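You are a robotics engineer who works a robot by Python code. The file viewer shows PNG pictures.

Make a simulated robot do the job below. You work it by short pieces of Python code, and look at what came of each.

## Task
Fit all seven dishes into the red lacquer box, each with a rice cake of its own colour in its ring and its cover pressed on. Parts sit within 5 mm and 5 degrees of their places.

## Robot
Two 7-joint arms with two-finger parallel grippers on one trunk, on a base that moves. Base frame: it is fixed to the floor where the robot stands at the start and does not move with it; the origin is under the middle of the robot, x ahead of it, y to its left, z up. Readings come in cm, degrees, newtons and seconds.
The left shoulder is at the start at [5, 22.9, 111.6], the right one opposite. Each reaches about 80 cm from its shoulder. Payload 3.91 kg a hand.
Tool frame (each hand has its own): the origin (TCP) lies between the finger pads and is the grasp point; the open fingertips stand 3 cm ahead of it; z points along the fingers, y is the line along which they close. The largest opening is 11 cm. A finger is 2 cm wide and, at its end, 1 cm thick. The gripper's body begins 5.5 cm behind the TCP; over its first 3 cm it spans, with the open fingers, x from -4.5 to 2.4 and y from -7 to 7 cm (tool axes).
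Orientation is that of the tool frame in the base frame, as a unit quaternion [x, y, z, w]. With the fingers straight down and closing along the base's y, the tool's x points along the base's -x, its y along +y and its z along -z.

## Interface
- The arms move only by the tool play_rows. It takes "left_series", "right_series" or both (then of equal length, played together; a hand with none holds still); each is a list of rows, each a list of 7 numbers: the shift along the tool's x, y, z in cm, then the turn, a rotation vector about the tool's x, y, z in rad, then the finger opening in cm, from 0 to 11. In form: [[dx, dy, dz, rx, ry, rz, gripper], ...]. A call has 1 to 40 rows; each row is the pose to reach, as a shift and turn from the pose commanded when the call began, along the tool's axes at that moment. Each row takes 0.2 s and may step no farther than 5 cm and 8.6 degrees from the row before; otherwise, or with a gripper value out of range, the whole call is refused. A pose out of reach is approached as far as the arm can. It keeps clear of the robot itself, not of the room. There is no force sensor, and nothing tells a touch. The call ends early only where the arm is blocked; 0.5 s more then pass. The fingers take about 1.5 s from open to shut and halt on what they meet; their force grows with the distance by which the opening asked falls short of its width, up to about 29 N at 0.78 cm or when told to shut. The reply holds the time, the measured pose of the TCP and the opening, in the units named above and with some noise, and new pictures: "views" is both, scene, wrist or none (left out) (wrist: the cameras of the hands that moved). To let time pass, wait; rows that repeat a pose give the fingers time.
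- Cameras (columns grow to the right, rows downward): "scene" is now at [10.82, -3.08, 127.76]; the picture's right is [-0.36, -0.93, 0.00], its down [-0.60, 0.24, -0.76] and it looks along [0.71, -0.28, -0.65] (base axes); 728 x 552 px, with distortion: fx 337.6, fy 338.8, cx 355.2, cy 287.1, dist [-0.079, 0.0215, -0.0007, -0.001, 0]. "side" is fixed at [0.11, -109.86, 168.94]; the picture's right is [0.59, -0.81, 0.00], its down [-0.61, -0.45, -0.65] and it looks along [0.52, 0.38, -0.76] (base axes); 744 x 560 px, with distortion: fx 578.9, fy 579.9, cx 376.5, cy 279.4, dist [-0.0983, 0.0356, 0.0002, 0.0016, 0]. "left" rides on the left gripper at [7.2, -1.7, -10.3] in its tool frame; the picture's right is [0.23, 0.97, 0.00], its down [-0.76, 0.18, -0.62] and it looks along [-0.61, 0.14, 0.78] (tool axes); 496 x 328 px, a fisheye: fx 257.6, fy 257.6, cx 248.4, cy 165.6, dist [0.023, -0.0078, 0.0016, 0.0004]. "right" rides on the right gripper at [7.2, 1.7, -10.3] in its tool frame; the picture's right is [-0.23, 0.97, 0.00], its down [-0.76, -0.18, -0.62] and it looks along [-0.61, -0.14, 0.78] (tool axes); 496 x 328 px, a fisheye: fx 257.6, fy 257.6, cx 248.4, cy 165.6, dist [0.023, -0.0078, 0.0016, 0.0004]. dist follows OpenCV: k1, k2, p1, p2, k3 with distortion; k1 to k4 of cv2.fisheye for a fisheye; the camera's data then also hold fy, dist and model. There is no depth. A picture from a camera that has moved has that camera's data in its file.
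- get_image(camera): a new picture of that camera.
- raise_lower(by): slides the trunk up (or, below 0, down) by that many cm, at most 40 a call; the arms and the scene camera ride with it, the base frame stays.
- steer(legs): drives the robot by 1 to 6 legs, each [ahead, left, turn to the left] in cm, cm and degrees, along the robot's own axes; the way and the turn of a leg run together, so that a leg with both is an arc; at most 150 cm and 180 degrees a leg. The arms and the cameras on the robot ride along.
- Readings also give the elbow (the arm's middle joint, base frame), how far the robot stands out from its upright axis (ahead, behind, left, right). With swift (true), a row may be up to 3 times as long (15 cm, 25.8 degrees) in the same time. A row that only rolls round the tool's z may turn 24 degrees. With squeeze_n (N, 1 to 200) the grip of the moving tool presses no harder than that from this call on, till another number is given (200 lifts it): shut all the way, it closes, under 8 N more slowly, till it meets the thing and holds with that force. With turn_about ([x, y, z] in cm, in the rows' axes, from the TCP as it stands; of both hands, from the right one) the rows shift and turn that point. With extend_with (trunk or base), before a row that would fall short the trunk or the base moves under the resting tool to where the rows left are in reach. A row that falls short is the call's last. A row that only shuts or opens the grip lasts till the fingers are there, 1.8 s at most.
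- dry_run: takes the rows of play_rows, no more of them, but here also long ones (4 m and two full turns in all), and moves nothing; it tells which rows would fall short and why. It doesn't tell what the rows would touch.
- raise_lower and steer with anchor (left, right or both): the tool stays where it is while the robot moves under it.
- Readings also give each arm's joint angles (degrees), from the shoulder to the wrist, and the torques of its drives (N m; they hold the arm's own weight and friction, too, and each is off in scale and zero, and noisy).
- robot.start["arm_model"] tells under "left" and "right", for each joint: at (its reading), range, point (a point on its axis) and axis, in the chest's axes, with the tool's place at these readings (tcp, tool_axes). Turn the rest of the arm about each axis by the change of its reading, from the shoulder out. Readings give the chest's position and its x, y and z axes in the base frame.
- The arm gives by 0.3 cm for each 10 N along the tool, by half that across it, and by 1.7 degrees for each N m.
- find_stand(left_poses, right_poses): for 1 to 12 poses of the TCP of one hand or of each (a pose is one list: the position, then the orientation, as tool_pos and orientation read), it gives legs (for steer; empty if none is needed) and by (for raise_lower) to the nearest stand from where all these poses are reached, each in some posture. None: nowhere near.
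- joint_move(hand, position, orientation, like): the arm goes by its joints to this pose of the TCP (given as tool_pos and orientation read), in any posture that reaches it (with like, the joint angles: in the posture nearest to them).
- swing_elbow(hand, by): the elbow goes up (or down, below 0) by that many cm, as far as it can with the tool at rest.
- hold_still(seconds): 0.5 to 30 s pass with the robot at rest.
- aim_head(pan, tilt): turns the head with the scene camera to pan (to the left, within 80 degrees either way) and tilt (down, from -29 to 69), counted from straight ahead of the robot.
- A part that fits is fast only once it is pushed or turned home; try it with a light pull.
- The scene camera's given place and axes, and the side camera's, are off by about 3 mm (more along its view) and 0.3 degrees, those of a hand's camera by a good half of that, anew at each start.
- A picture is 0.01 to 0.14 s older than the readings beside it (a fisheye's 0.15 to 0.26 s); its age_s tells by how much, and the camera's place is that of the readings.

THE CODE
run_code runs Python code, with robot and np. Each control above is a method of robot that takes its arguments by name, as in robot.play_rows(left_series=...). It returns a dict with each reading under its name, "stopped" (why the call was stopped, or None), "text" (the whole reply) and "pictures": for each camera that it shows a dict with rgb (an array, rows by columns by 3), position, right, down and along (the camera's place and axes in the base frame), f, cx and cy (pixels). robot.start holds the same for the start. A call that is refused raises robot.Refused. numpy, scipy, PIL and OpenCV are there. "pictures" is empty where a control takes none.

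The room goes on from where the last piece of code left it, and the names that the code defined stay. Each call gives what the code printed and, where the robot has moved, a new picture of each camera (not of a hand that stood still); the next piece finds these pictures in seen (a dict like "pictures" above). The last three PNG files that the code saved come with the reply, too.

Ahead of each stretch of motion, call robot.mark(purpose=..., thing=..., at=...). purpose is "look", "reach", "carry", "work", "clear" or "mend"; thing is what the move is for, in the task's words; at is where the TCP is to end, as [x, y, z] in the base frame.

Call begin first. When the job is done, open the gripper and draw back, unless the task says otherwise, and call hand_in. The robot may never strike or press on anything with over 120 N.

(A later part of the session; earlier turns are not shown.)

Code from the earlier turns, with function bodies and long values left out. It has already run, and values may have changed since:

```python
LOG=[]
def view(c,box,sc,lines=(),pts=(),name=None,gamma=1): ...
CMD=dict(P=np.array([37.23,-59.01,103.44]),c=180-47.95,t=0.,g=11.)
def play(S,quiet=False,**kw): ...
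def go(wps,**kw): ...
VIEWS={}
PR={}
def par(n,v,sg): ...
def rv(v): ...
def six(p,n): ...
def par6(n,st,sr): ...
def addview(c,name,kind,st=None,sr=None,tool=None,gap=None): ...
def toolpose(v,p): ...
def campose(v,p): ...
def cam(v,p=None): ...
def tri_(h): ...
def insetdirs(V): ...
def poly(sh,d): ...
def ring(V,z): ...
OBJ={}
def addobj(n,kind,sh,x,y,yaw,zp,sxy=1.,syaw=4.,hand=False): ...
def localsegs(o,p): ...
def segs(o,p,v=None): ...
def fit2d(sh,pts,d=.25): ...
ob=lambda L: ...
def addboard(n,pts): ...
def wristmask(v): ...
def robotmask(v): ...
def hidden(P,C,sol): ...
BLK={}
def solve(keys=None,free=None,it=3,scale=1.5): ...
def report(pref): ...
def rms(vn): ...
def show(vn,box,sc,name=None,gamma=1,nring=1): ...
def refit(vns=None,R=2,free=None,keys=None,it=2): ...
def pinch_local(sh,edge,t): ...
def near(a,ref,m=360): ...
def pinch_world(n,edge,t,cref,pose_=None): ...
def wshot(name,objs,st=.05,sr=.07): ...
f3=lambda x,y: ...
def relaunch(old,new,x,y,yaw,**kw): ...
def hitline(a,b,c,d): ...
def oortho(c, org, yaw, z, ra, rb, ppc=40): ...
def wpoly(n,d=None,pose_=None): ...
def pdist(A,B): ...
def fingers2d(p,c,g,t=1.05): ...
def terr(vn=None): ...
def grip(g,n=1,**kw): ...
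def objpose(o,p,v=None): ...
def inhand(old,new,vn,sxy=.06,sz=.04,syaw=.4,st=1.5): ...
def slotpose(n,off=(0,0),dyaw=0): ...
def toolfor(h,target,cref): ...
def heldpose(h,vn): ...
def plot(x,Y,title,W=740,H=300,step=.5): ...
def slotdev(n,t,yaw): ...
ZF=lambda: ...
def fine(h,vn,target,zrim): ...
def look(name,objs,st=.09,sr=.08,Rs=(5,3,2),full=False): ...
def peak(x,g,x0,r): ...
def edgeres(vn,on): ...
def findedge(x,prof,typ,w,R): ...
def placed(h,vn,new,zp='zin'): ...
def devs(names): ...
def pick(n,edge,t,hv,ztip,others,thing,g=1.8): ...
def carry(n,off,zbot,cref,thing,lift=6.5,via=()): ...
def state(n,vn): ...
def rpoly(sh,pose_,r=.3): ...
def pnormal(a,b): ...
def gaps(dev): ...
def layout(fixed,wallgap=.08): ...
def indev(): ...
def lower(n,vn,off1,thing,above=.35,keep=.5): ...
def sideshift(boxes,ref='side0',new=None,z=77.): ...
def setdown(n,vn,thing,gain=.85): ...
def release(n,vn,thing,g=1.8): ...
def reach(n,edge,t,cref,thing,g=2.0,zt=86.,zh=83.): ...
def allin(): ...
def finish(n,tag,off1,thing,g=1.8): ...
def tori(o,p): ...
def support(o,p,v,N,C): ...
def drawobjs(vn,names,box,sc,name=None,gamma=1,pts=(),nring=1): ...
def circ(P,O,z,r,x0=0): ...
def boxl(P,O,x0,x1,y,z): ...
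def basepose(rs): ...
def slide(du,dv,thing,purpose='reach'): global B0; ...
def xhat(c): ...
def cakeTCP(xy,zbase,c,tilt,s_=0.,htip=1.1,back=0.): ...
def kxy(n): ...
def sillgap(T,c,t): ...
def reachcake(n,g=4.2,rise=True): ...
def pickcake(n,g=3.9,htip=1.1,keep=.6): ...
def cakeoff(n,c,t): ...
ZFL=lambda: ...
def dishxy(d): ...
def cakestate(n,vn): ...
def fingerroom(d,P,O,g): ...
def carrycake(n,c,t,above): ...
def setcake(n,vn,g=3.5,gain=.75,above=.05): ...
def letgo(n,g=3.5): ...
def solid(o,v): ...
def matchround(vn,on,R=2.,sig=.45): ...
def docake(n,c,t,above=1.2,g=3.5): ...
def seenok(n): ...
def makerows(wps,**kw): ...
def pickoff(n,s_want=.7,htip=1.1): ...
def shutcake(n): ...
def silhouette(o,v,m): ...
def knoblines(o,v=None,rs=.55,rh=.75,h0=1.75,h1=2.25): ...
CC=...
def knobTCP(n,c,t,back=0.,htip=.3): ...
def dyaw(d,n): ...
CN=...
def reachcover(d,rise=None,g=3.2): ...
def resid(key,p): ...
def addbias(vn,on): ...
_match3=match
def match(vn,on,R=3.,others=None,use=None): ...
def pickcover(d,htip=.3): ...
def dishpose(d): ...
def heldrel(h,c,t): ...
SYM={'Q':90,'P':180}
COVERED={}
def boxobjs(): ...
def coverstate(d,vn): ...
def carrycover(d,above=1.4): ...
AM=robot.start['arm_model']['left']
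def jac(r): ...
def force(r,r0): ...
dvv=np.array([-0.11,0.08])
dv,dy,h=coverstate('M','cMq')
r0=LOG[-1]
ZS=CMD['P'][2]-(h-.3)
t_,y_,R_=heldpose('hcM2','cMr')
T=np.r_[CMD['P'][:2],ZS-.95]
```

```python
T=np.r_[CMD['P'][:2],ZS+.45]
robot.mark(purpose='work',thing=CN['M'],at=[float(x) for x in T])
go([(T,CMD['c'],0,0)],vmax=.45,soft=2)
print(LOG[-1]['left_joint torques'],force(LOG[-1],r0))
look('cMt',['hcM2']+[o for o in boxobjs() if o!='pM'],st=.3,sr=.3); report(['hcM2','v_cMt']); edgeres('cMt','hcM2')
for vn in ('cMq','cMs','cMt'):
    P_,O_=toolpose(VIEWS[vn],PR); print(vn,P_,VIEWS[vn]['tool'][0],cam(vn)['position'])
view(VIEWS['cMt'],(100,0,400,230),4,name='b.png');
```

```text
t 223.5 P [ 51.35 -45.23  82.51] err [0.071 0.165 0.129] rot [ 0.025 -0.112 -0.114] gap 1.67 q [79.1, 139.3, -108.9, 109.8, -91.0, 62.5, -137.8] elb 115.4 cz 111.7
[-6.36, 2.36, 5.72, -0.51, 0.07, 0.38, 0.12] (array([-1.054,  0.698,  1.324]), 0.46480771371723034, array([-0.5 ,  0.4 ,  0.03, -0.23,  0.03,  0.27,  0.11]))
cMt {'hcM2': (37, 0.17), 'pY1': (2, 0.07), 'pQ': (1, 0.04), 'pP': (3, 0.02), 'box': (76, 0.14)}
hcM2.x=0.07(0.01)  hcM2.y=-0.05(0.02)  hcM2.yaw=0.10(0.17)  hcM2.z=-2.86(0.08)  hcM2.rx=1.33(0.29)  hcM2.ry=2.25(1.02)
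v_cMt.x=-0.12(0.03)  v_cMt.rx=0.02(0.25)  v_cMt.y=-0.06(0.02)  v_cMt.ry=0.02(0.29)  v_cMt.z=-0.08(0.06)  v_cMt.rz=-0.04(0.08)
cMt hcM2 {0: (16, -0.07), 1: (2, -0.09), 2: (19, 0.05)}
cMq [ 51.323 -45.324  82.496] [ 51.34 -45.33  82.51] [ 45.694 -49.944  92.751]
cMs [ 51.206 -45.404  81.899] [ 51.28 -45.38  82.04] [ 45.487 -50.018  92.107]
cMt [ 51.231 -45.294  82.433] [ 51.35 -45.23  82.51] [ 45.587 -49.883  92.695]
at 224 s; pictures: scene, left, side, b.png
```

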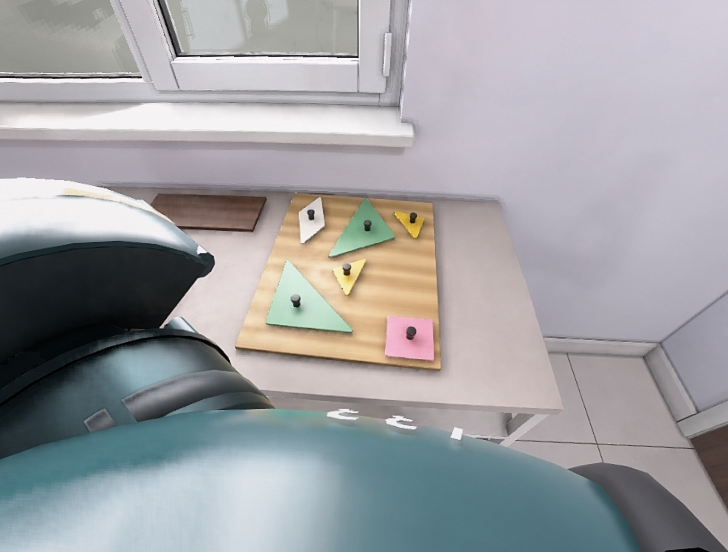

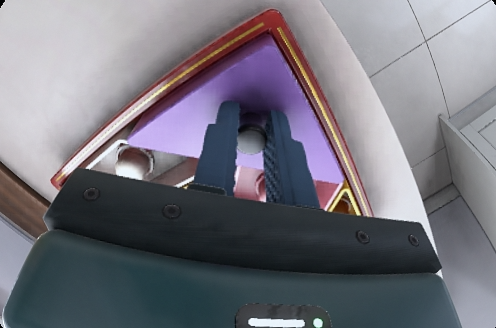

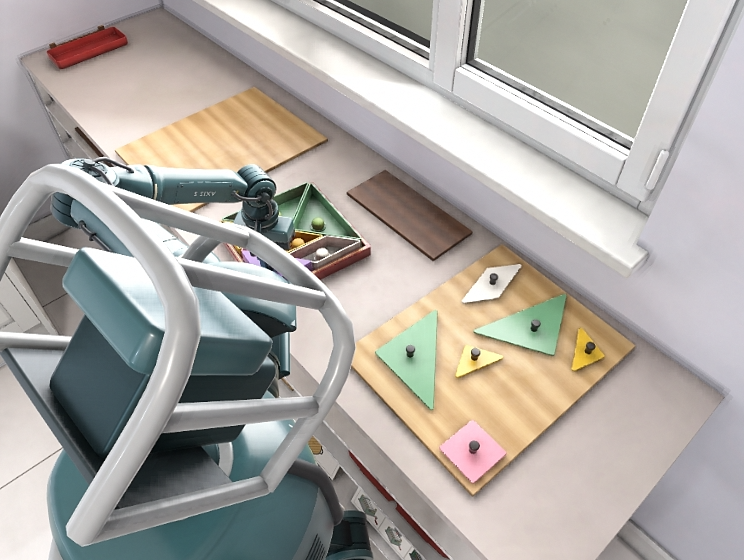

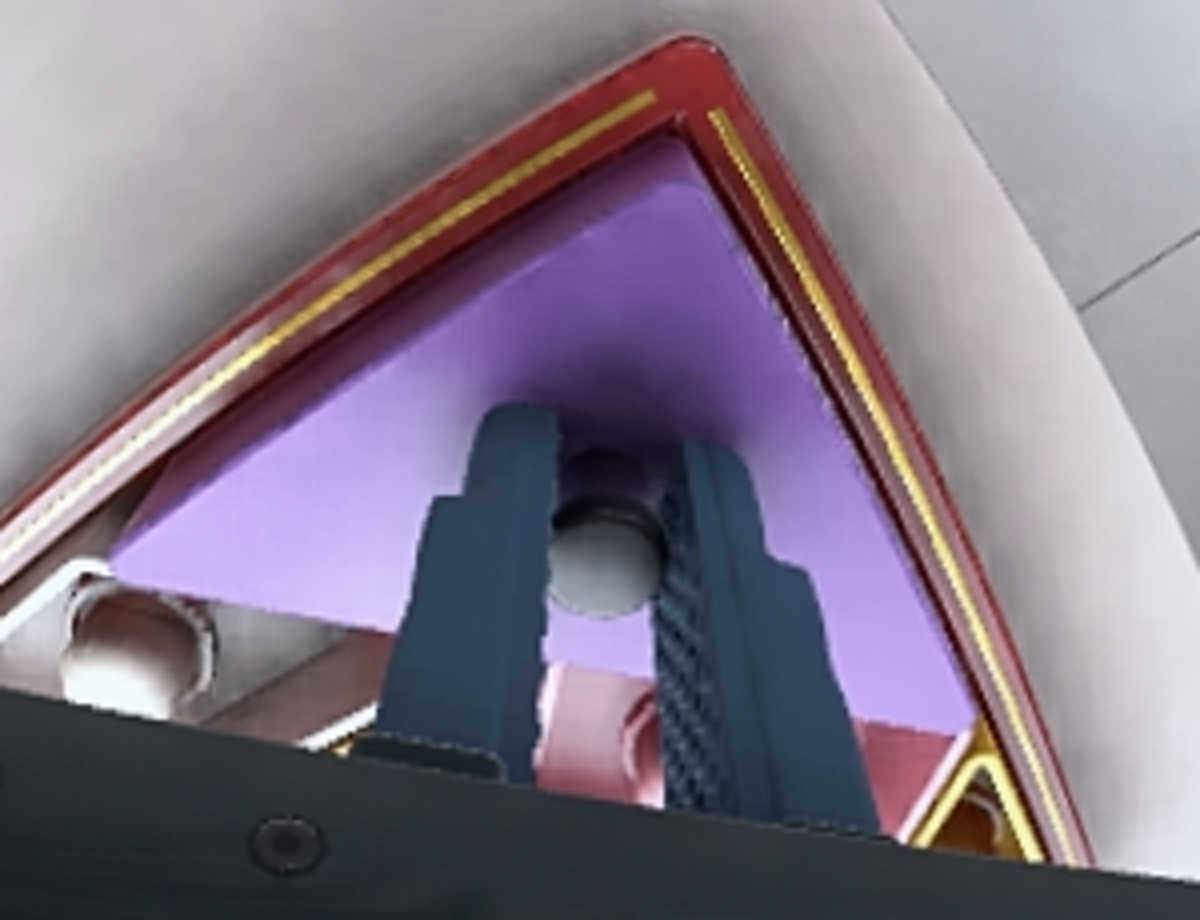

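```python
T=np.r_[CMD['P'][:2]+[.02,0.],ZS-.1]
robot.mark(purpose='work',thing=CN['M'],at=[T[0],T[1],ZS])
go([(T,CMD['c'],0,0)],vmax=.35,soft=1)
print(LOG[-1]['left_joint torques'],force(LOG[-1],r0))
par('zct',PR['zin']+.3,.05)
D=dishpose('M'); addobj('pcM','cover',OBJ['cM']['sh'],D[0],D[1],D[2],'zct',.2,1.)
look('cMu',['pcM']+[o for o in boxobjs() if o!='pM'],st=.15,sr=.15); report(['pcM','pM','v_cMu','zct']); edgeres('cMu','pcM')
for vn in ('cMs','cMu'):
    P_,O_=toolpose(VIEWS[vn],PR); print(vn,P_,VIEWS[vn]['tool'][0],cam(vn)['position'])
show('cMu',(100,0,400,230),4,'b.png');
```

```text
t 224.8 P [ 51.25 -45.29  81.95] err [-0.049  0.105  0.119] rot [ 0.05  -0.224 -0.114] gap 1.67 q [79.3, 138.7, -110.0, 109.5, -91.5, 61.6, -137.4] elb 115.19 cz 111.71
[-5.29, 1.09, 4.41, -0.44, -0.04, -0.07, 0.06] (array([ 1.915, -0.089, -6.963]), -5.132033967616288, array([ 0.57, -0.87, -1.28, -0.16, -0.08, -0.18,  0.05]))
cMu {'pcM': (47, 0.8), 'pY1': (1, 0.02), 'pQ': (2, 0.24), 'pP': (6, 0.04), 'box': (75, 0.18)}
pcM.x=51.35(0.02)  pcM.y=-45.36(0.03)  pcM.yaw=-153.13(0.23)
pM.x=51.33(0.00)  pM.y=-45.33(0.00)  pM.yaw=-154.63(0.02)
v_cMu.x=0.01(0.02)  v_cMu.rx=0.08(0.12)  v_cMu.y=-0.08(0.02)  v_cMu.ry=0.05(0.14)  v_cMu.z=-0.10(0.02)  v_cMu.rz=0.07(0.07)
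zct=78.85(nan)
cMu pcM {0: (21, 0.5), 1: (8, 0.54), 2: (18, 1.6)}
cMs [ 51.206 -45.404  81.899] [ 51.28 -45.38  82.04] [ 45.487 -50.018  92.107]
cMu [ 51.258 -45.371  81.846] [ 51.25 -45.29  81.95] [ 45.609 -49.986  92.093]
at 225 s; pictures: scene, left, side, b.png
```

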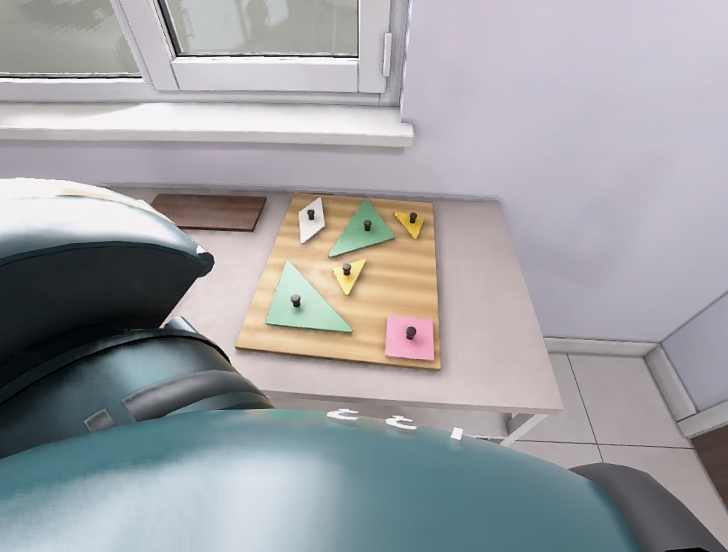

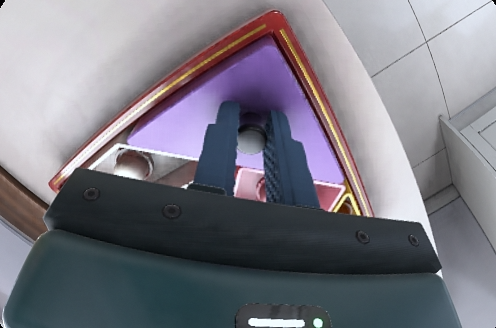

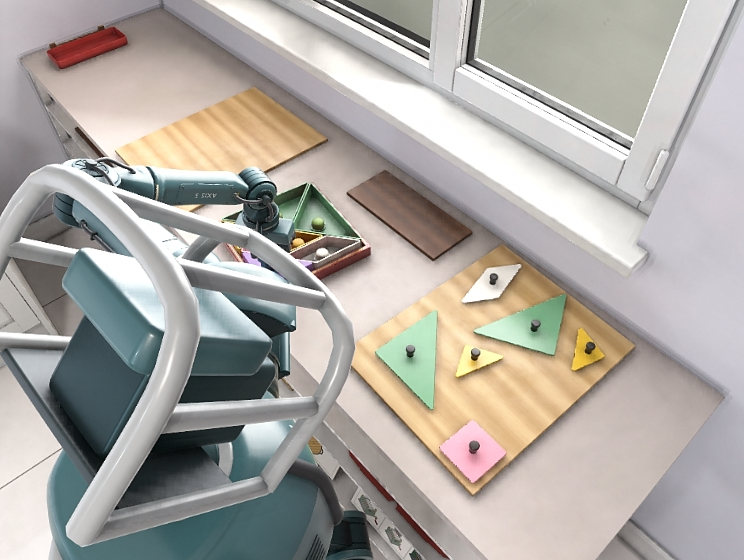

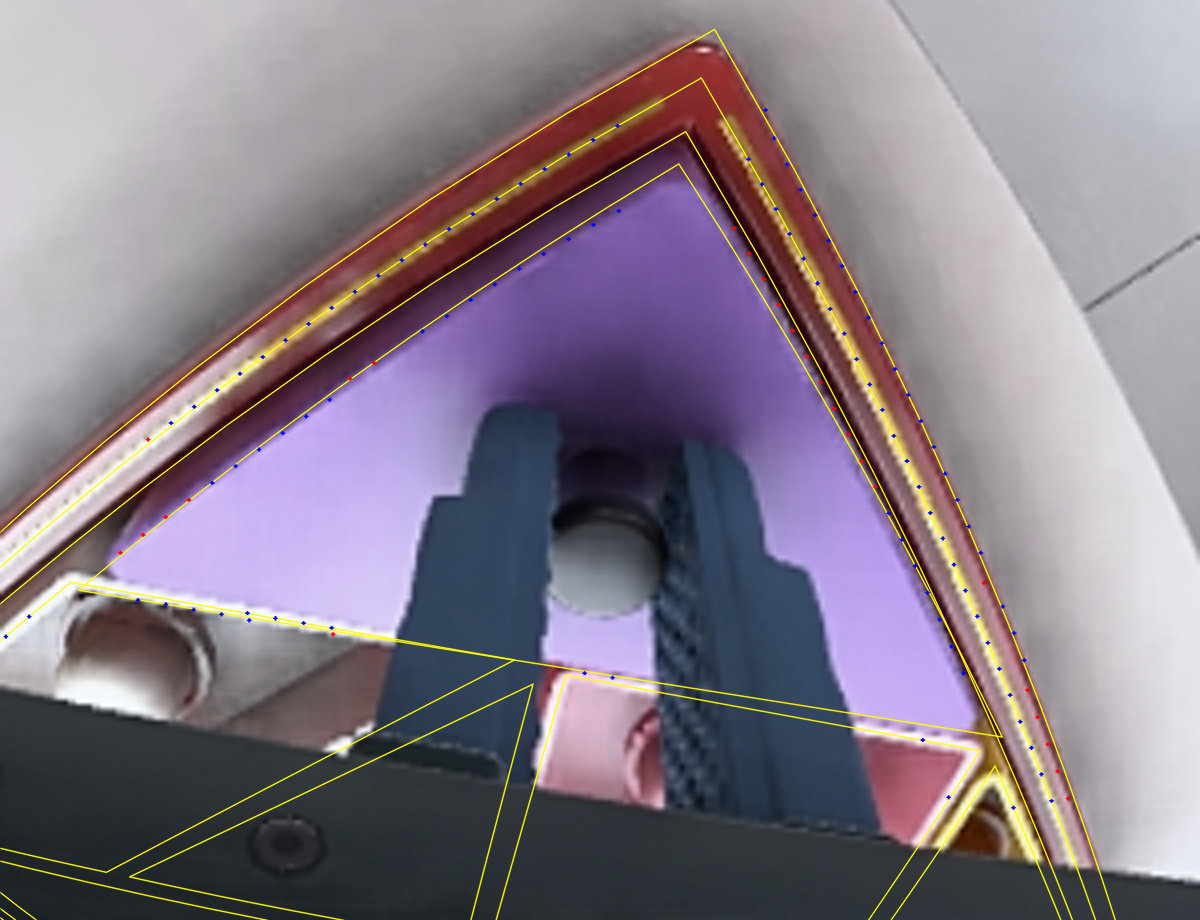

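```python
def dropblk(pred):
    for k in [k for k in BLK if pred(k)]: del BLK[k]
dropblk(lambda k:k[1] in('pcM','hcM2'))
def covered(d,dxy=(0,0),dyaw=0.):
    D=dishpose(d); addobj('pc'+d,'cover',OBJ[CC[d][0]]['sh'],D[0]+dxy[0],D[1]+dxy[1],D[2]+dyaw,'zct',.08,.4); COVERED[d]='pc'+d
covered('M',(.05,.03))
def opencover(d,g=3.2):
    robot.mark(purpose='clear',thing=CN[d],at=[float(x) for x in CMD['P']+[0,0,4.]])
    return play([np.r_[CMD['P']+[0,0,.1],CMD['c'],CMD['t'],g]]*2)
print(knobTCP('cP',212,-8), kxy('cP'))
```

```text
[ 77.801 -83.349  78.965] [ 77.983 -83.235]
at 225 s; pictures: none, as the robot has not moved
```

```python
opencover('M')
reachcover('P',rise=86.3)
show('cPh',(100,20,420,250),4,'a.png');
```

```text
t 225.3 P [ 51.17 -45.39  81.85] err [-0.129  0.005 -0.081] rot [-0.062 -0.249 -0.114] gap 3.22 q [79.2, 138.9, -110.0, 109.7, -91.5, 61.5, -137.4] elb 114.91 cz 111.69
t 229.4 P [ 77.38 -83.42  81.5 ] err [-0.103  0.128 -0.139] rot [ 0.31   0.096 -0.087] gap 3.23 q [75.8, 60.9, -90.1, 61.1, -98.4, 74.7, -98.0] elb 107.57 cz 111.85
cPh {'cG1': (11, 0.55), 'cG2': (16, 0.14), 'cP': (48, 0.59), 'bC': (60, 0.19)}
cP=0.08(0.01)  cP.x=77.96(0.02)  cP.y=-83.23(0.01)  cP.yaw=0.86(0.12)
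v_cPh.x=0.04(0.03)  v_cPh.rx=-0.04(0.07)  v_cPh.y=-0.09(0.02)  v_cPh.ry=-0.02(0.07)  v_cPh.z=-0.07(0.02)  v_cPh.rz=0.07(0.06)
shift [-0.019  0.005]
at 229 s; pictures: scene, left, side, a.png
```

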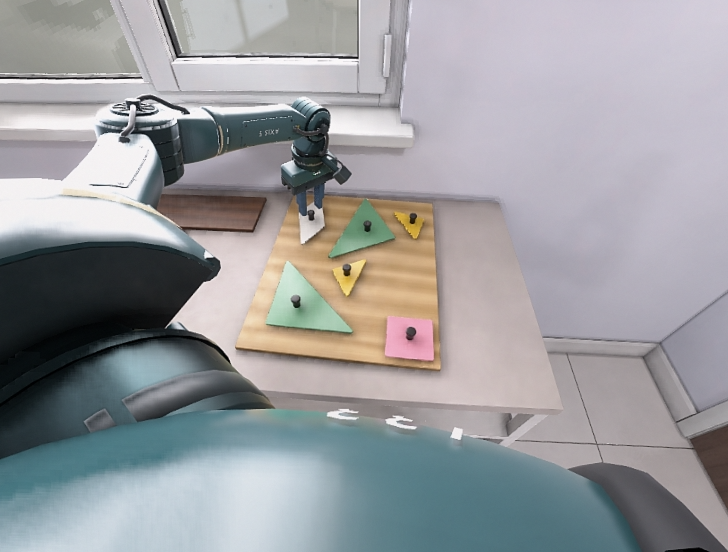

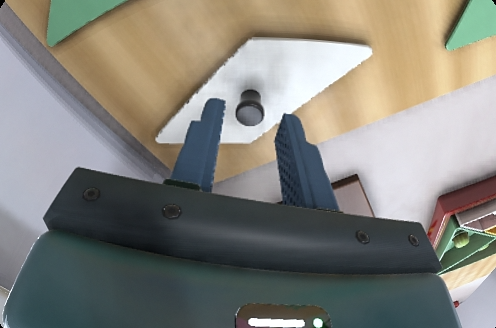

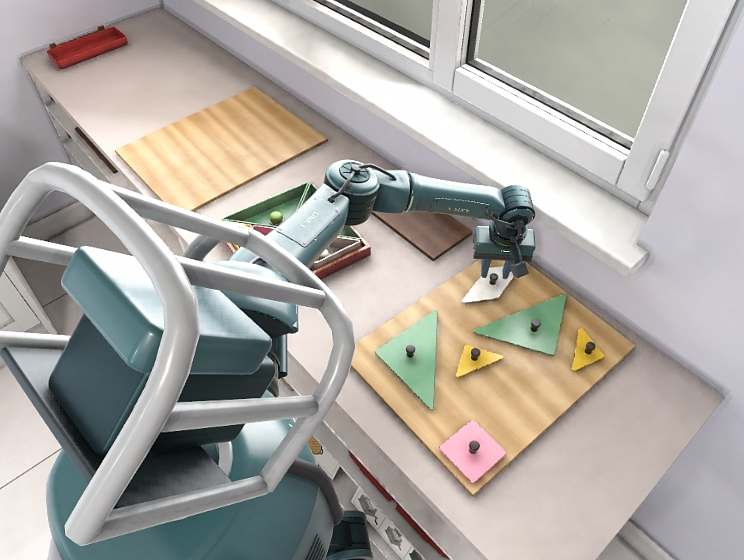

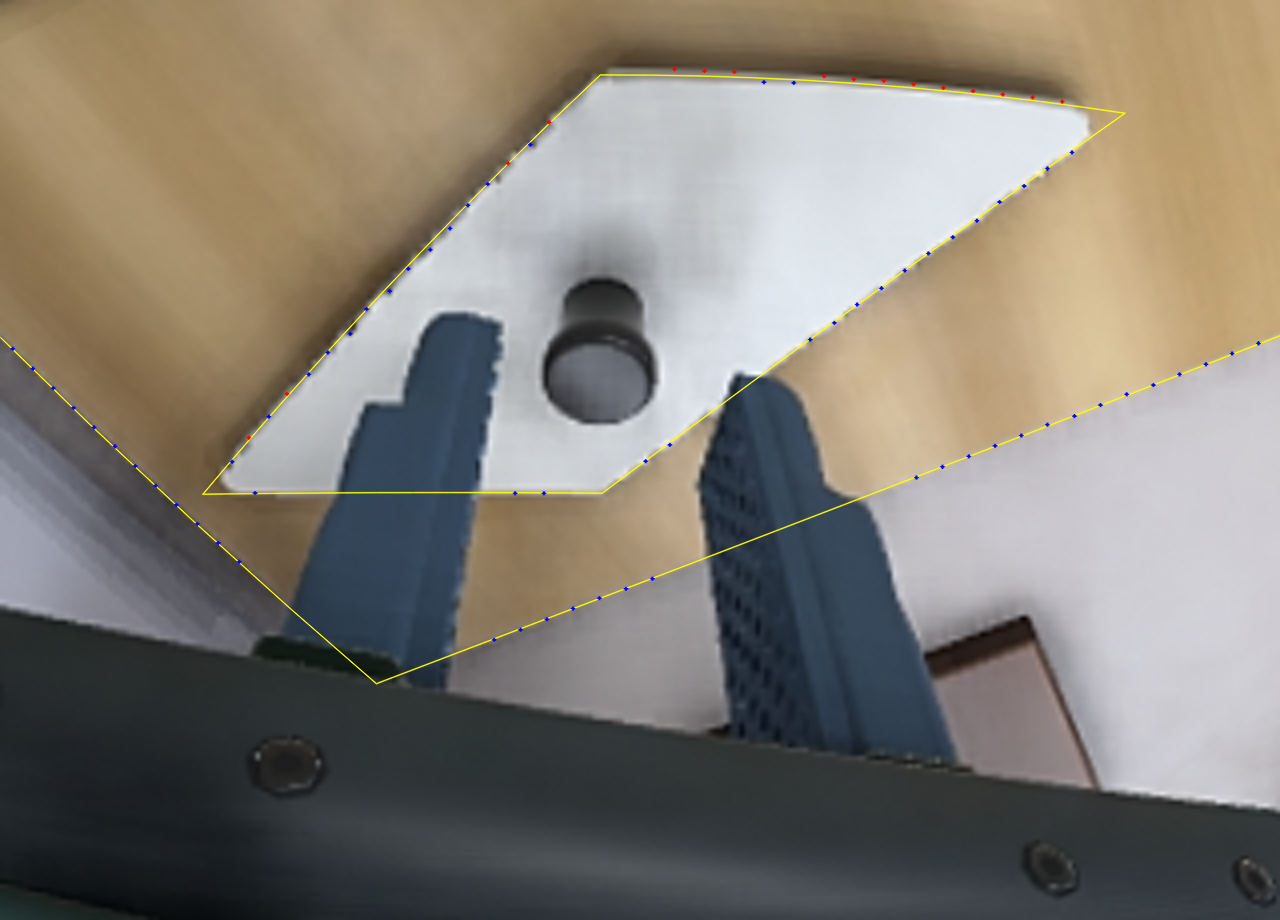

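```python
pickcover('P')
show('cPg',(100,0,420,230),4,'a.png');
```

```text
t 230.6 P [ 77.72 -83.37  79.01] err [-0.094 -0.006 -0.099] rot [ 0.31   0.096 -0.087] gap 3.23 q [73.0, 59.1, -90.2, 57.9, -98.0, 71.6, -99.2] elb 106.85 cz 111.85
t 231.5 P [ 77.68 -83.3   79.02] err [-0.134  0.064 -0.089] rot [ 0.31   0.096 -0.087] gap 1.65 q [73.0, 59.0, -90.2, 57.6, -97.9, 71.6, -99.4] elb 106.41 cz 111.85
cPg {'cPc': (54, 0.51), 'cG1': (7, 0.35), 'cG2': (17, 0.1), 'bC': (54, 0.19)}
cPg cPc {0: (5, 0.39), 1: (14, 0.42), 2: (16, 0.31), 3: (19, 1.24)}
cP=0.08(0.01)  cP.x=77.96(0.02)  cP.y=-83.23(0.01)  cP.yaw=0.86(0.12)
cPc.x=77.89(0.04)  cPc.y=-83.26(0.03)  cPc.yaw=0.87(0.16)
hcP.x=0.06(nan)  hcP.y=-0.02(nan)  hcP.yaw=148.69(nan)  hcP.z=-3.47(nan)  hcP.rx=0.25(nan)  hcP.ry=-8.05(nan)
at 232 s; pictures: scene, left, side, a.png
```

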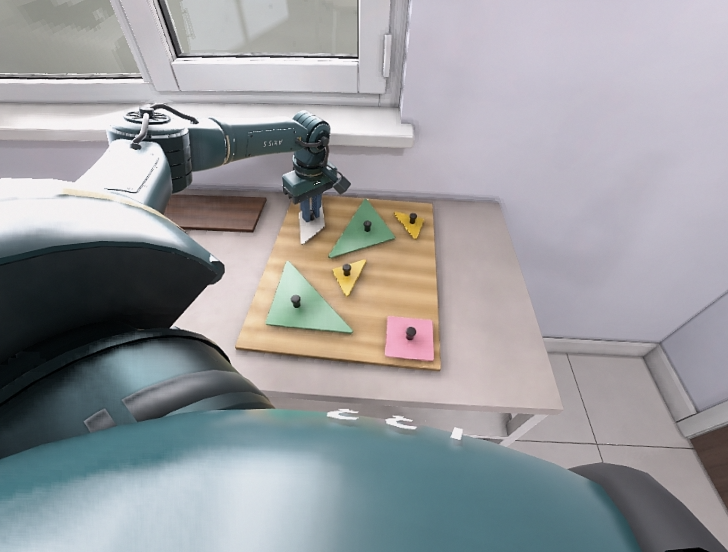

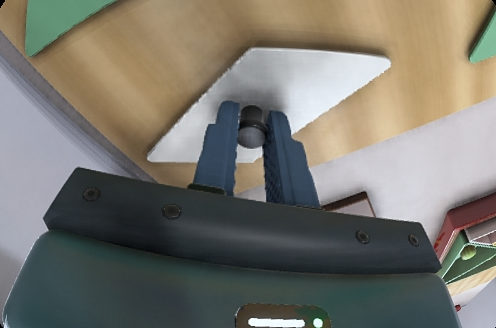

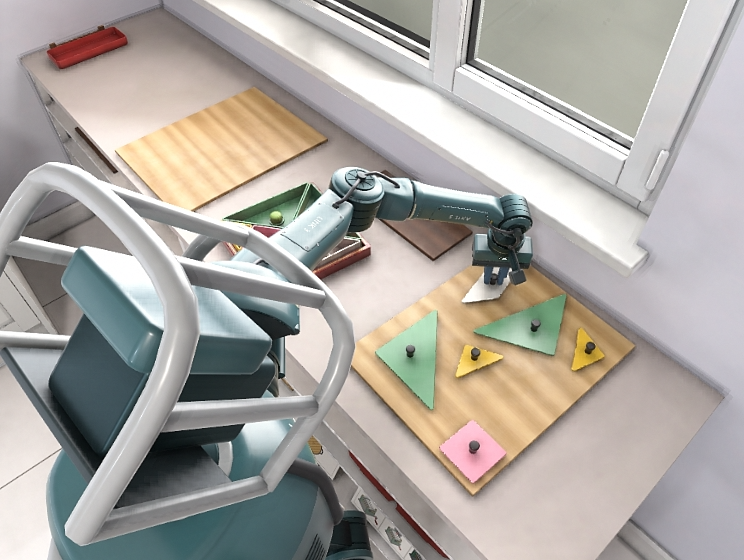

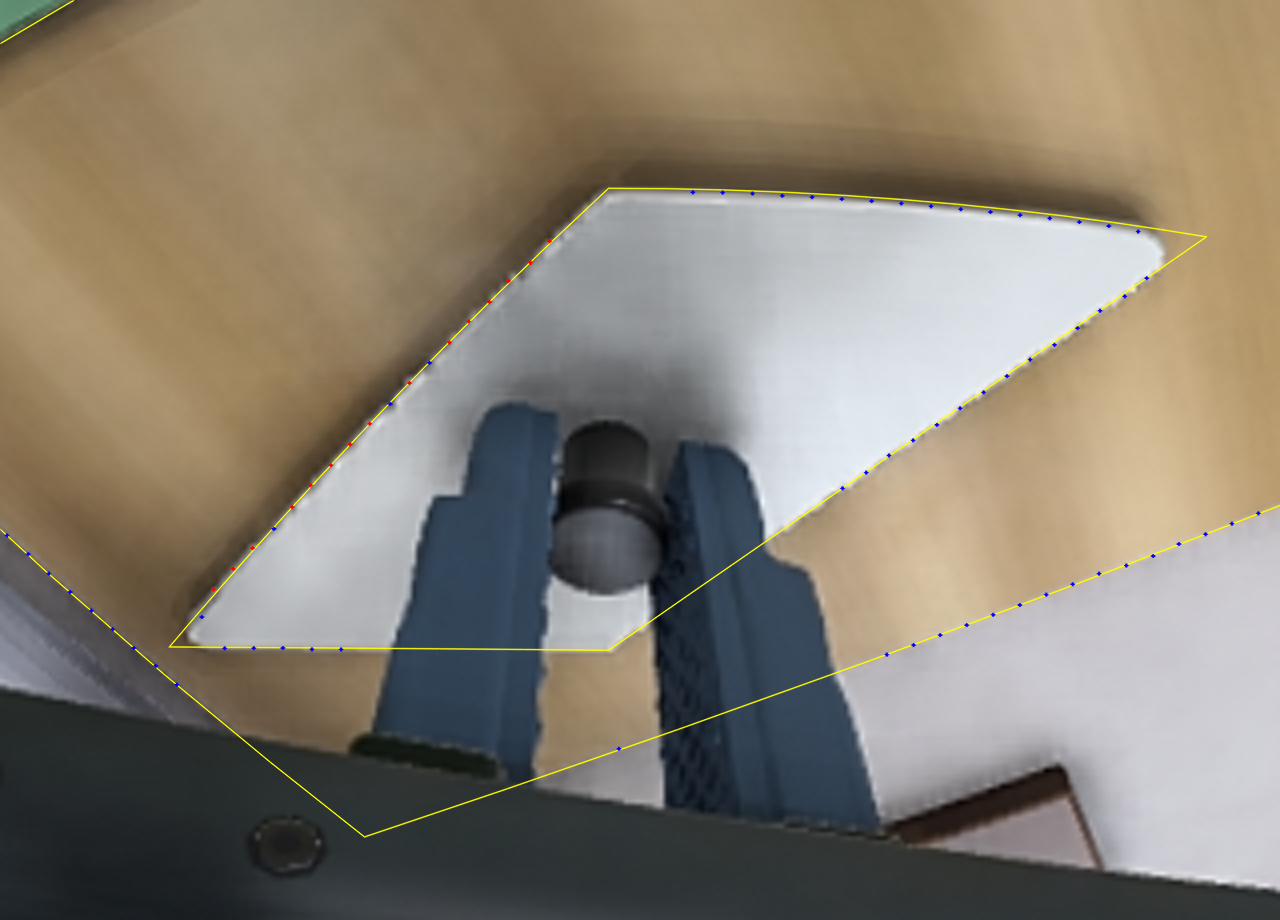

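```python
def nobias(vn,on):
    BLK[(vn,on)].pop('bias',None)
b=BLK[('cPg','cPc')]; print({int(i):round(float(np.mean(b['bias'][b['ids']==i])),2) for i in np.unique(b['ids'])})
sv=dict(PR); bb=b.pop('bias')
solve([k for k in BLK if k[0]=='cPg'],lambda n:n.startswith('cPc.') or n.startswith('v_cPg.'),3); report(['cPc','v_cPg']); edgeres('cPg','cPc')
t,R=objpose(OBJ['cPc'],PR)
L=[circ(t,R,0,.65),circ(t,R,1.6,.85),circ(t,R,2.2,.8)]
S,_=segs(OBJ['cPc'],PR,VIEWS['cPg'])
view(cam('cPg'),(140,35,400,175),5.5,lines=L+[s for s in S[:4]],name='a.png');
view(cam('cPg'),(225,95,280,160),16,lines=L,name='b.png',gamma=.6);
```

```text
{0: 0.14, 1: 0.2, 2: 1.29, 3: 1.19}
cPc.x=77.94(0.03)  cPc.y=-83.25(0.02)  cPc.yaw=0.76(0.14)
v_cPg.x=0.02(0.03)  v_cPg.rx=-0.04(0.07)  v_cPg.y=-0.10(0.02)  v_cPg.ry=-0.02(0.07)  v_cPg.z=-0.01(0.01)  v_cPg.rz=0.05(0.06)
cPg cPc {0: (5, 0.11), 1: (14, 0.09), 2: (16, 0.08), 3: (19, 0.07)}
at 232 s; pictures: a.png, b.png
```

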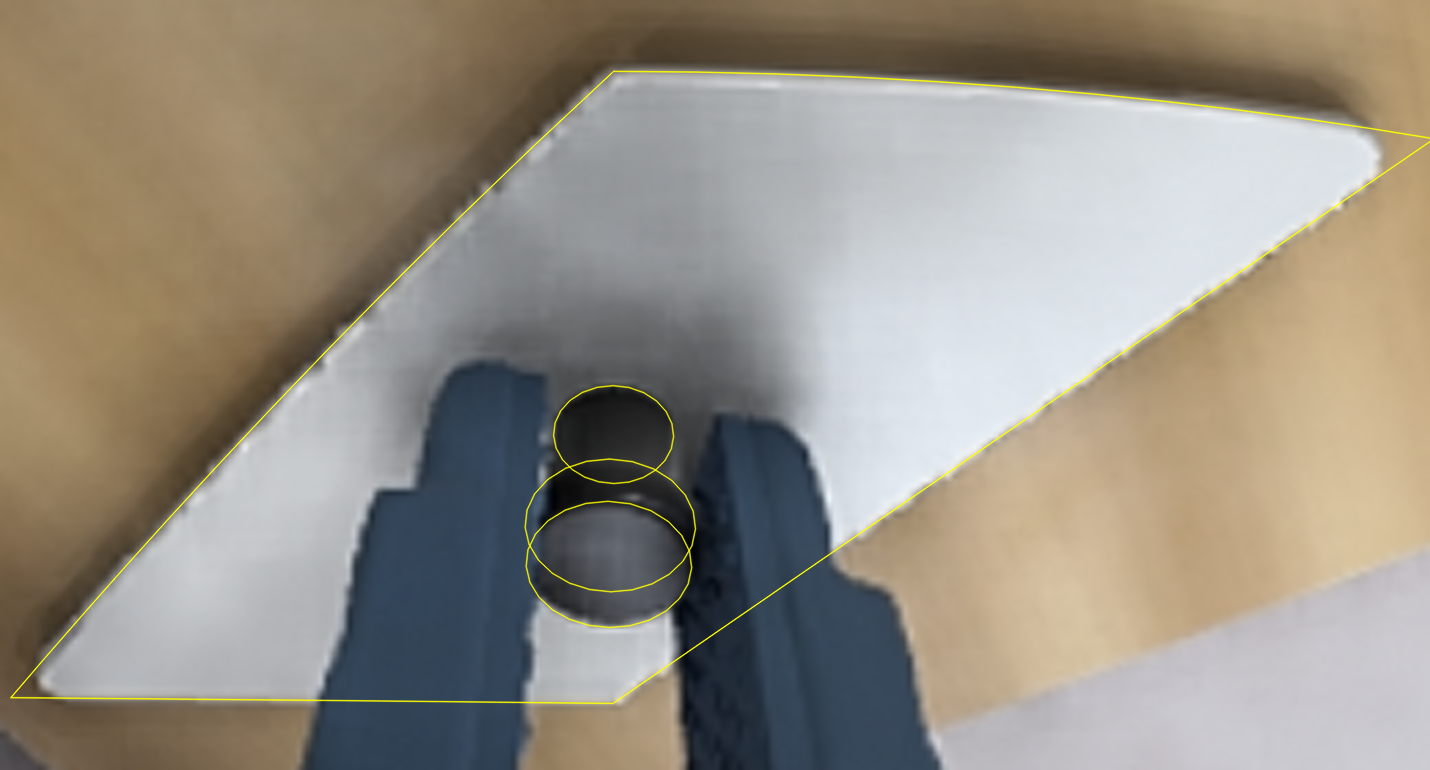

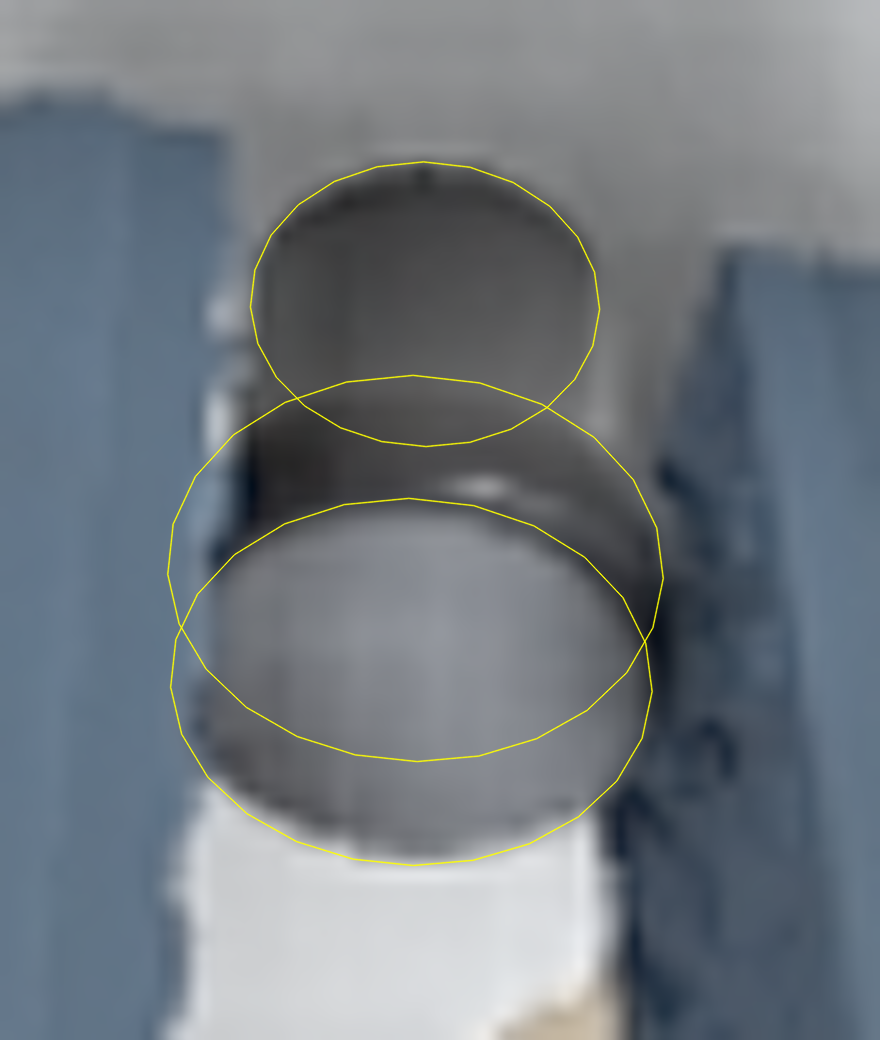

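```python
NOBIAS={'hcP','cPc'}
def match(vn,on,R=3.,others=None,use=None):
    n=_match3(vn,on,R,others,use)
    if OBJ[on]['kind']=='cover' and on not in NOBIAS: addbias(vn,on)
    return n
inhand('cPc','hcP','cPg',sxy=.025,sz=.02,syaw=.25,st=.3); report(['hcP']); HP0={k:PR[k] for k in PR if k.startswith('hcP.')}
dv,dy,h=carrycover('P',above=1.3)
show('cPp',(100,0,420,230),4,'a.png');
```

```text
hcP.x=-0.00(nan)  hcP.y=0.01(nan)  hcP.yaw=148.55(nan)  hcP.z=-3.49(nan)  hcP.rx=0.25(nan)  hcP.ry=-8.09(nan)
t 235.8 P [ 61.67 -49.7   83.17] err [-0.1    0.099 -0.151] rot [ 0.403  0.086 -0.063] gap 1.65 q [78.4, 123.6, -103.8, 101.6, -94.0, 59.7, -140.8] elb 114.43 cz 111.75
cPp {'hcP': (53, 0.36), 'pG1': (12, 0.15), 'pG2': (30, 0.08), 'pY1': (18, 0.11), 'pQ': (36, 0.05), 'pY2': (14, 0.05), 'pP': (24, 0.17), 'pcM': (41, 0.33), 'box': (21, 0.07)}
hcP.x=-0.01(0.02)  hcP.y=0.01(0.02)  hcP.yaw=148.59(0.18)  hcP.z=-3.47(0.02)  hcP.rx=0.33(0.24)  hcP.ry=-7.82(0.24)
cPp hcP {0: (5, 0.2), 1: (14, 0.04), 2: (15, 0.7), 3: (19, 0.36)}
cover-dish [-0.054  0.199] (box) [-0.119  0.169] yaw 0.02 top above rim 1.23 tilt [-0.207 -0.094] err [-0.068  0.178 -0.083]
at 236 s; pictures: scene, left, side, a.png
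```

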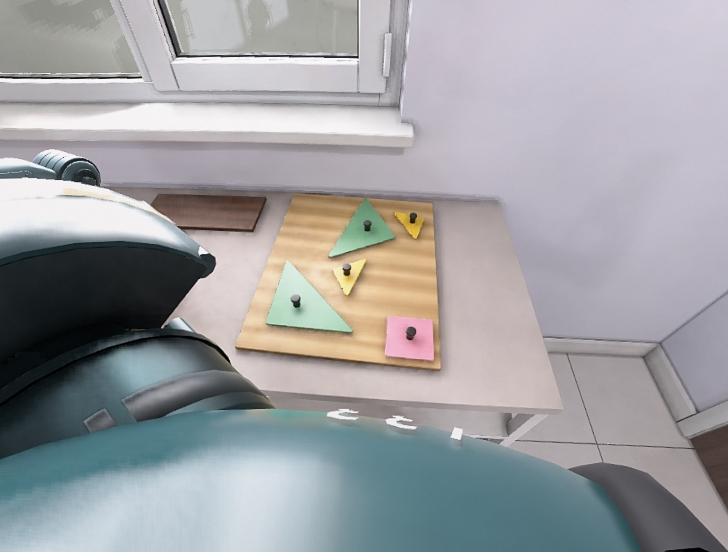

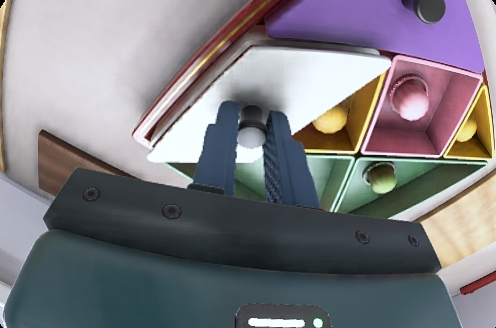

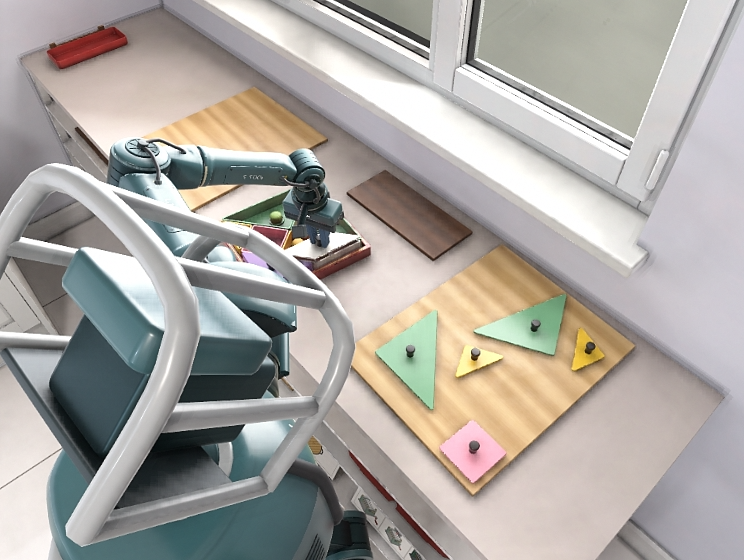

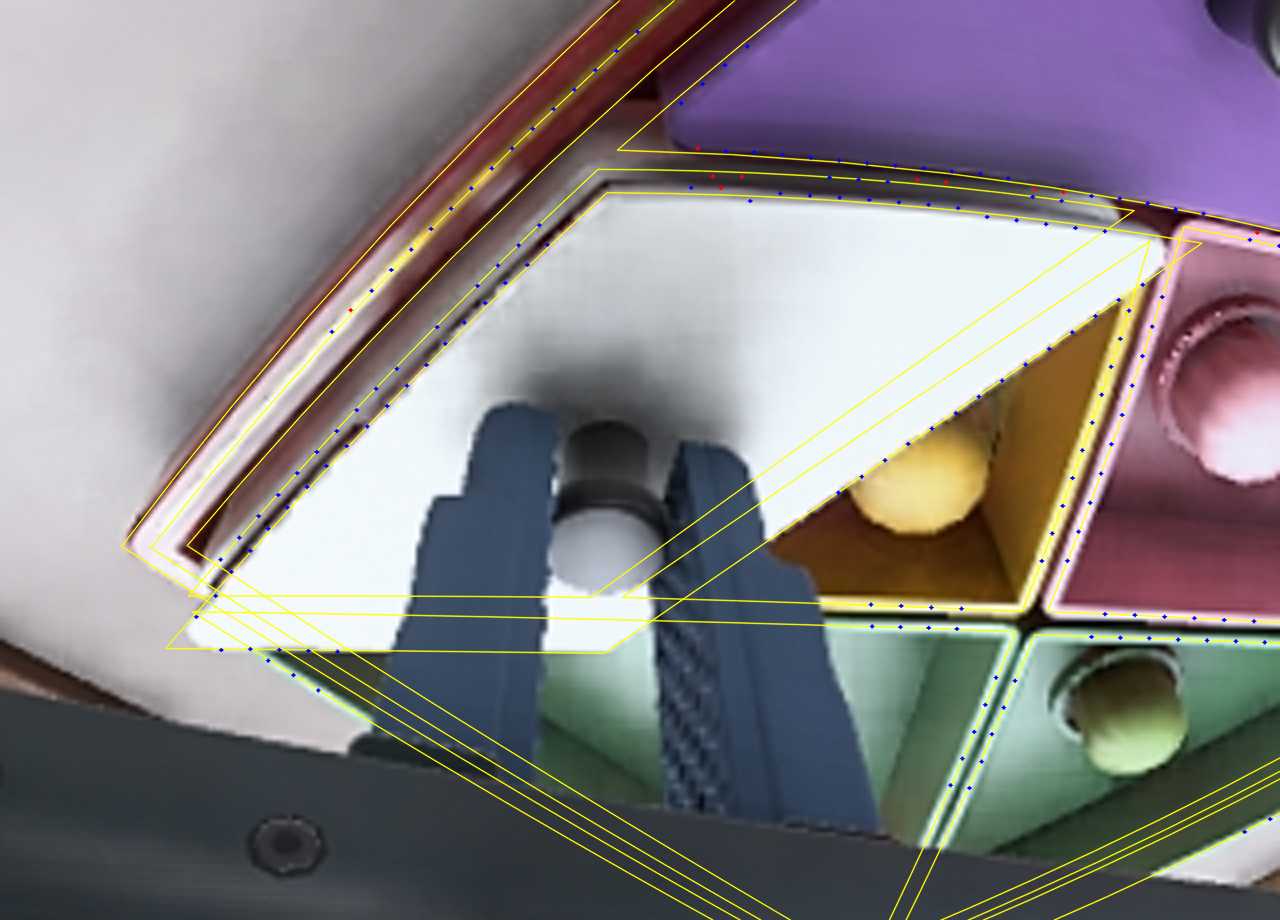

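```python
report(['pP','pcM'])
def nearcover(d,dv,dy,h,to=.88,gain=.8,tag='q'):
    n,_,t=CC[d]; T=CMD['P']+np.r_[-gain*np.array(dv),-(h-to)]
    robot.mark(purpose='carry',thing=CN[d],at=[T[0],T[1],T[2]-to+.3])
    go([(T,CMD['c']-.8*dy,t,0)],vmax=.5,soft=2)
    look(n+tag,['h'+n]+[o for o in boxobjs() if o!='p'+d],Rs=(3,2)); report(['h'+n]); edgeres(n+tag,'h'+n); return coverstate(d,n+tag)
dv,dy,h=nearcover('P',dv,dy,h)
view(VIEWS['cPq'],(120,10,420,200),4.5,name='b.png');
```

```text
pP.x=62.04(0.00)  pP.y=-49.75(0.00)  pP.yaw=-19.18(0.02)
pcM.x=51.32(0.02)  pcM.y=-45.26(0.03)  pcM.yaw=-155.19(0.22)
t 237.1 P [ 61.76 -49.85  82.95] err [-0.054  0.108 -0.02 ] rot [ 0.403  0.086 -0.045] gap 1.65 q [78.3, 123.2, -104.4, 101.8, -94.3, 59.1, -140.1] elb 114.53 cz 111.75
cPq {'hcP': (54, 0.28), 'pG1': (13, 0.05), 'pG2': (33, 0.06), 'pY1': (14, 0.1), 'pQ': (36, 0.05), 'pY2': (14, 0.06), 'pcM': (37, 0.27), 'box': (18, 0.13)}
hcP.x=-0.01(0.02)  hcP.y=0.01(0.02)  hcP.yaw=148.56(0.16)  hcP.z=-3.47(0.02)  hcP.rx=0.30(0.23)  hcP.ry=-7.75(0.23)
cPq hcP {0: (5, 0.2), 1: (14, 0.2), 2: (16, 0.71), 3: (19, 0.04)}
cover-dish [-0.081 -0.08 ] (box) [-0.048 -0.103] yaw 0.02 top above rim 0.91 tilt [-0.243 -0.13 ] err [-0.136  0.056 -0.055]
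at 237 s; pictures: scene, left, side, b.png
```

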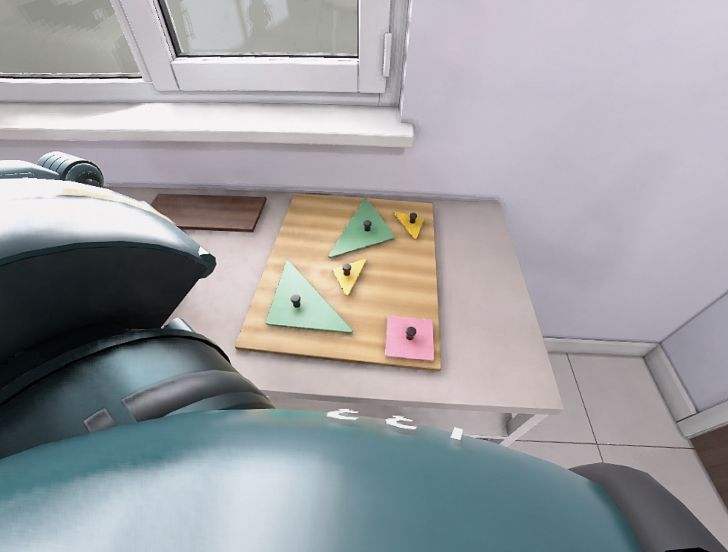

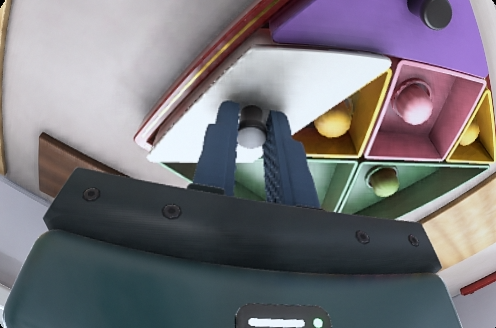

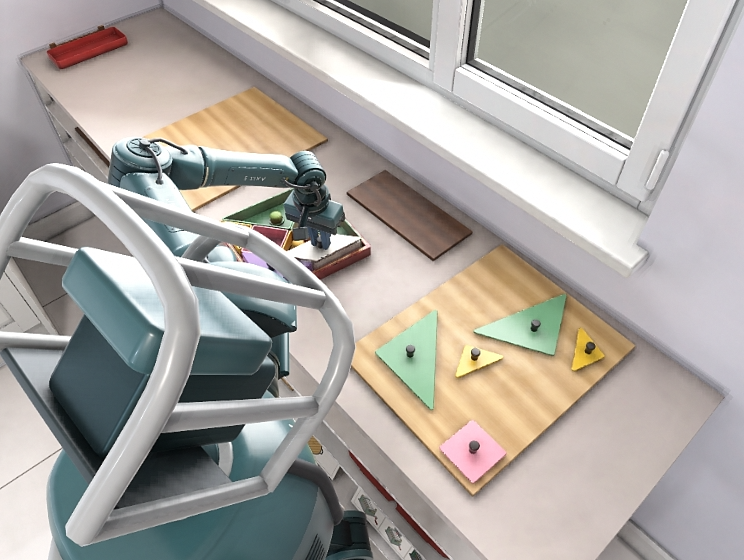

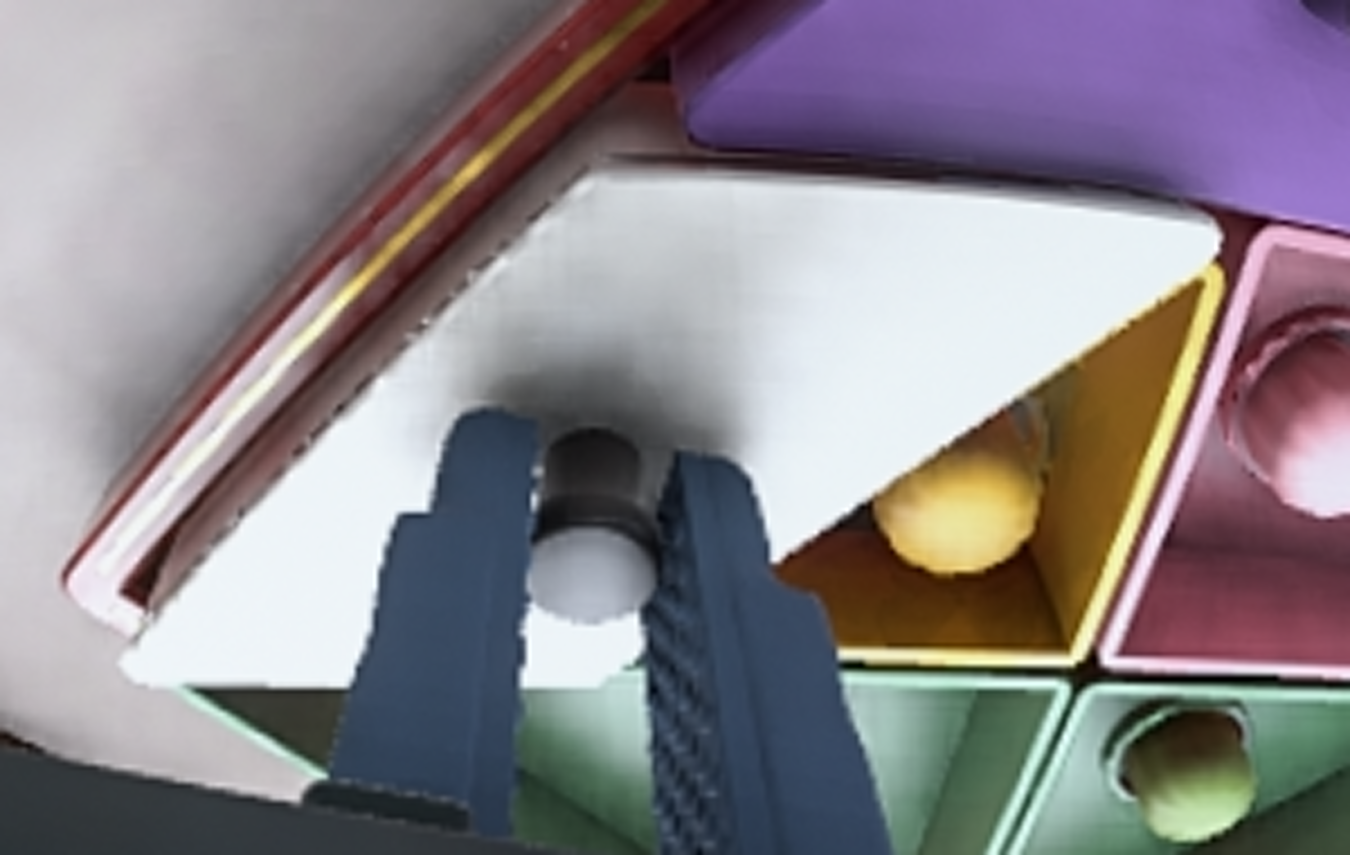

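```python
ST={}
def others(d): return [o for o in boxobjs() if o!='p'+d]
def heldtop(d,vn):
    t,yaw,R=heldpose('h'+CC[d][0],vn); D=dishpose(d); return np.r_[t[:2]-D[:2],t[2]-PR['zin'],near(yaw-D[2],0,SYM.get(d,360))]
def camlook(d,vn,s=.2):
    """camera pose from the box and the other dishes only (nothing else is refitted)"""
    objs=others(d); wshot(vn,objs,s,s); h='h'+CC[d][0]
    for R in (4,2):
        for on in objs: match(vn,on,R,others=objs+[h])
        solve([k for k in BLK if k[0]==vn],lambda n:n.startswith('v_'+vn+'.'),2)
    VIEWS[vn]['objs']=objs+[h]; print(vn,rms(vn)); x=heldtop(d,vn); print(' cover-dish xy, top above rim, yaw',x); return x
def presscover(d,dv,dy,h,over=.7,gain=.6,tag='r'):
    n,_,t=CC[d]; r0=LOG[-1]; ZS=CMD['P'][2]-(h-.3); xy=CMD['P'][:2]-gain*np.array(dv); c=CMD['c']-.6*dy; ST.update(ZS=ZS,r0=r0)
    robot.mark(purpose='work',thing=CN[d],at=[xy[0],xy[1],ZS])
    go([(np.r_[xy,CMD['P'][2]-.15],c,t,0),(np.r_[xy,ZS-over],c,t,0)],vmax=[.2,.3],ease=1.5,soft=2)
    print('force',force(LOG[-1],r0)[:2]); return camlook(d,n+tag)
```

```text
at 237 s; pictures: none, as the robot has not moved
```

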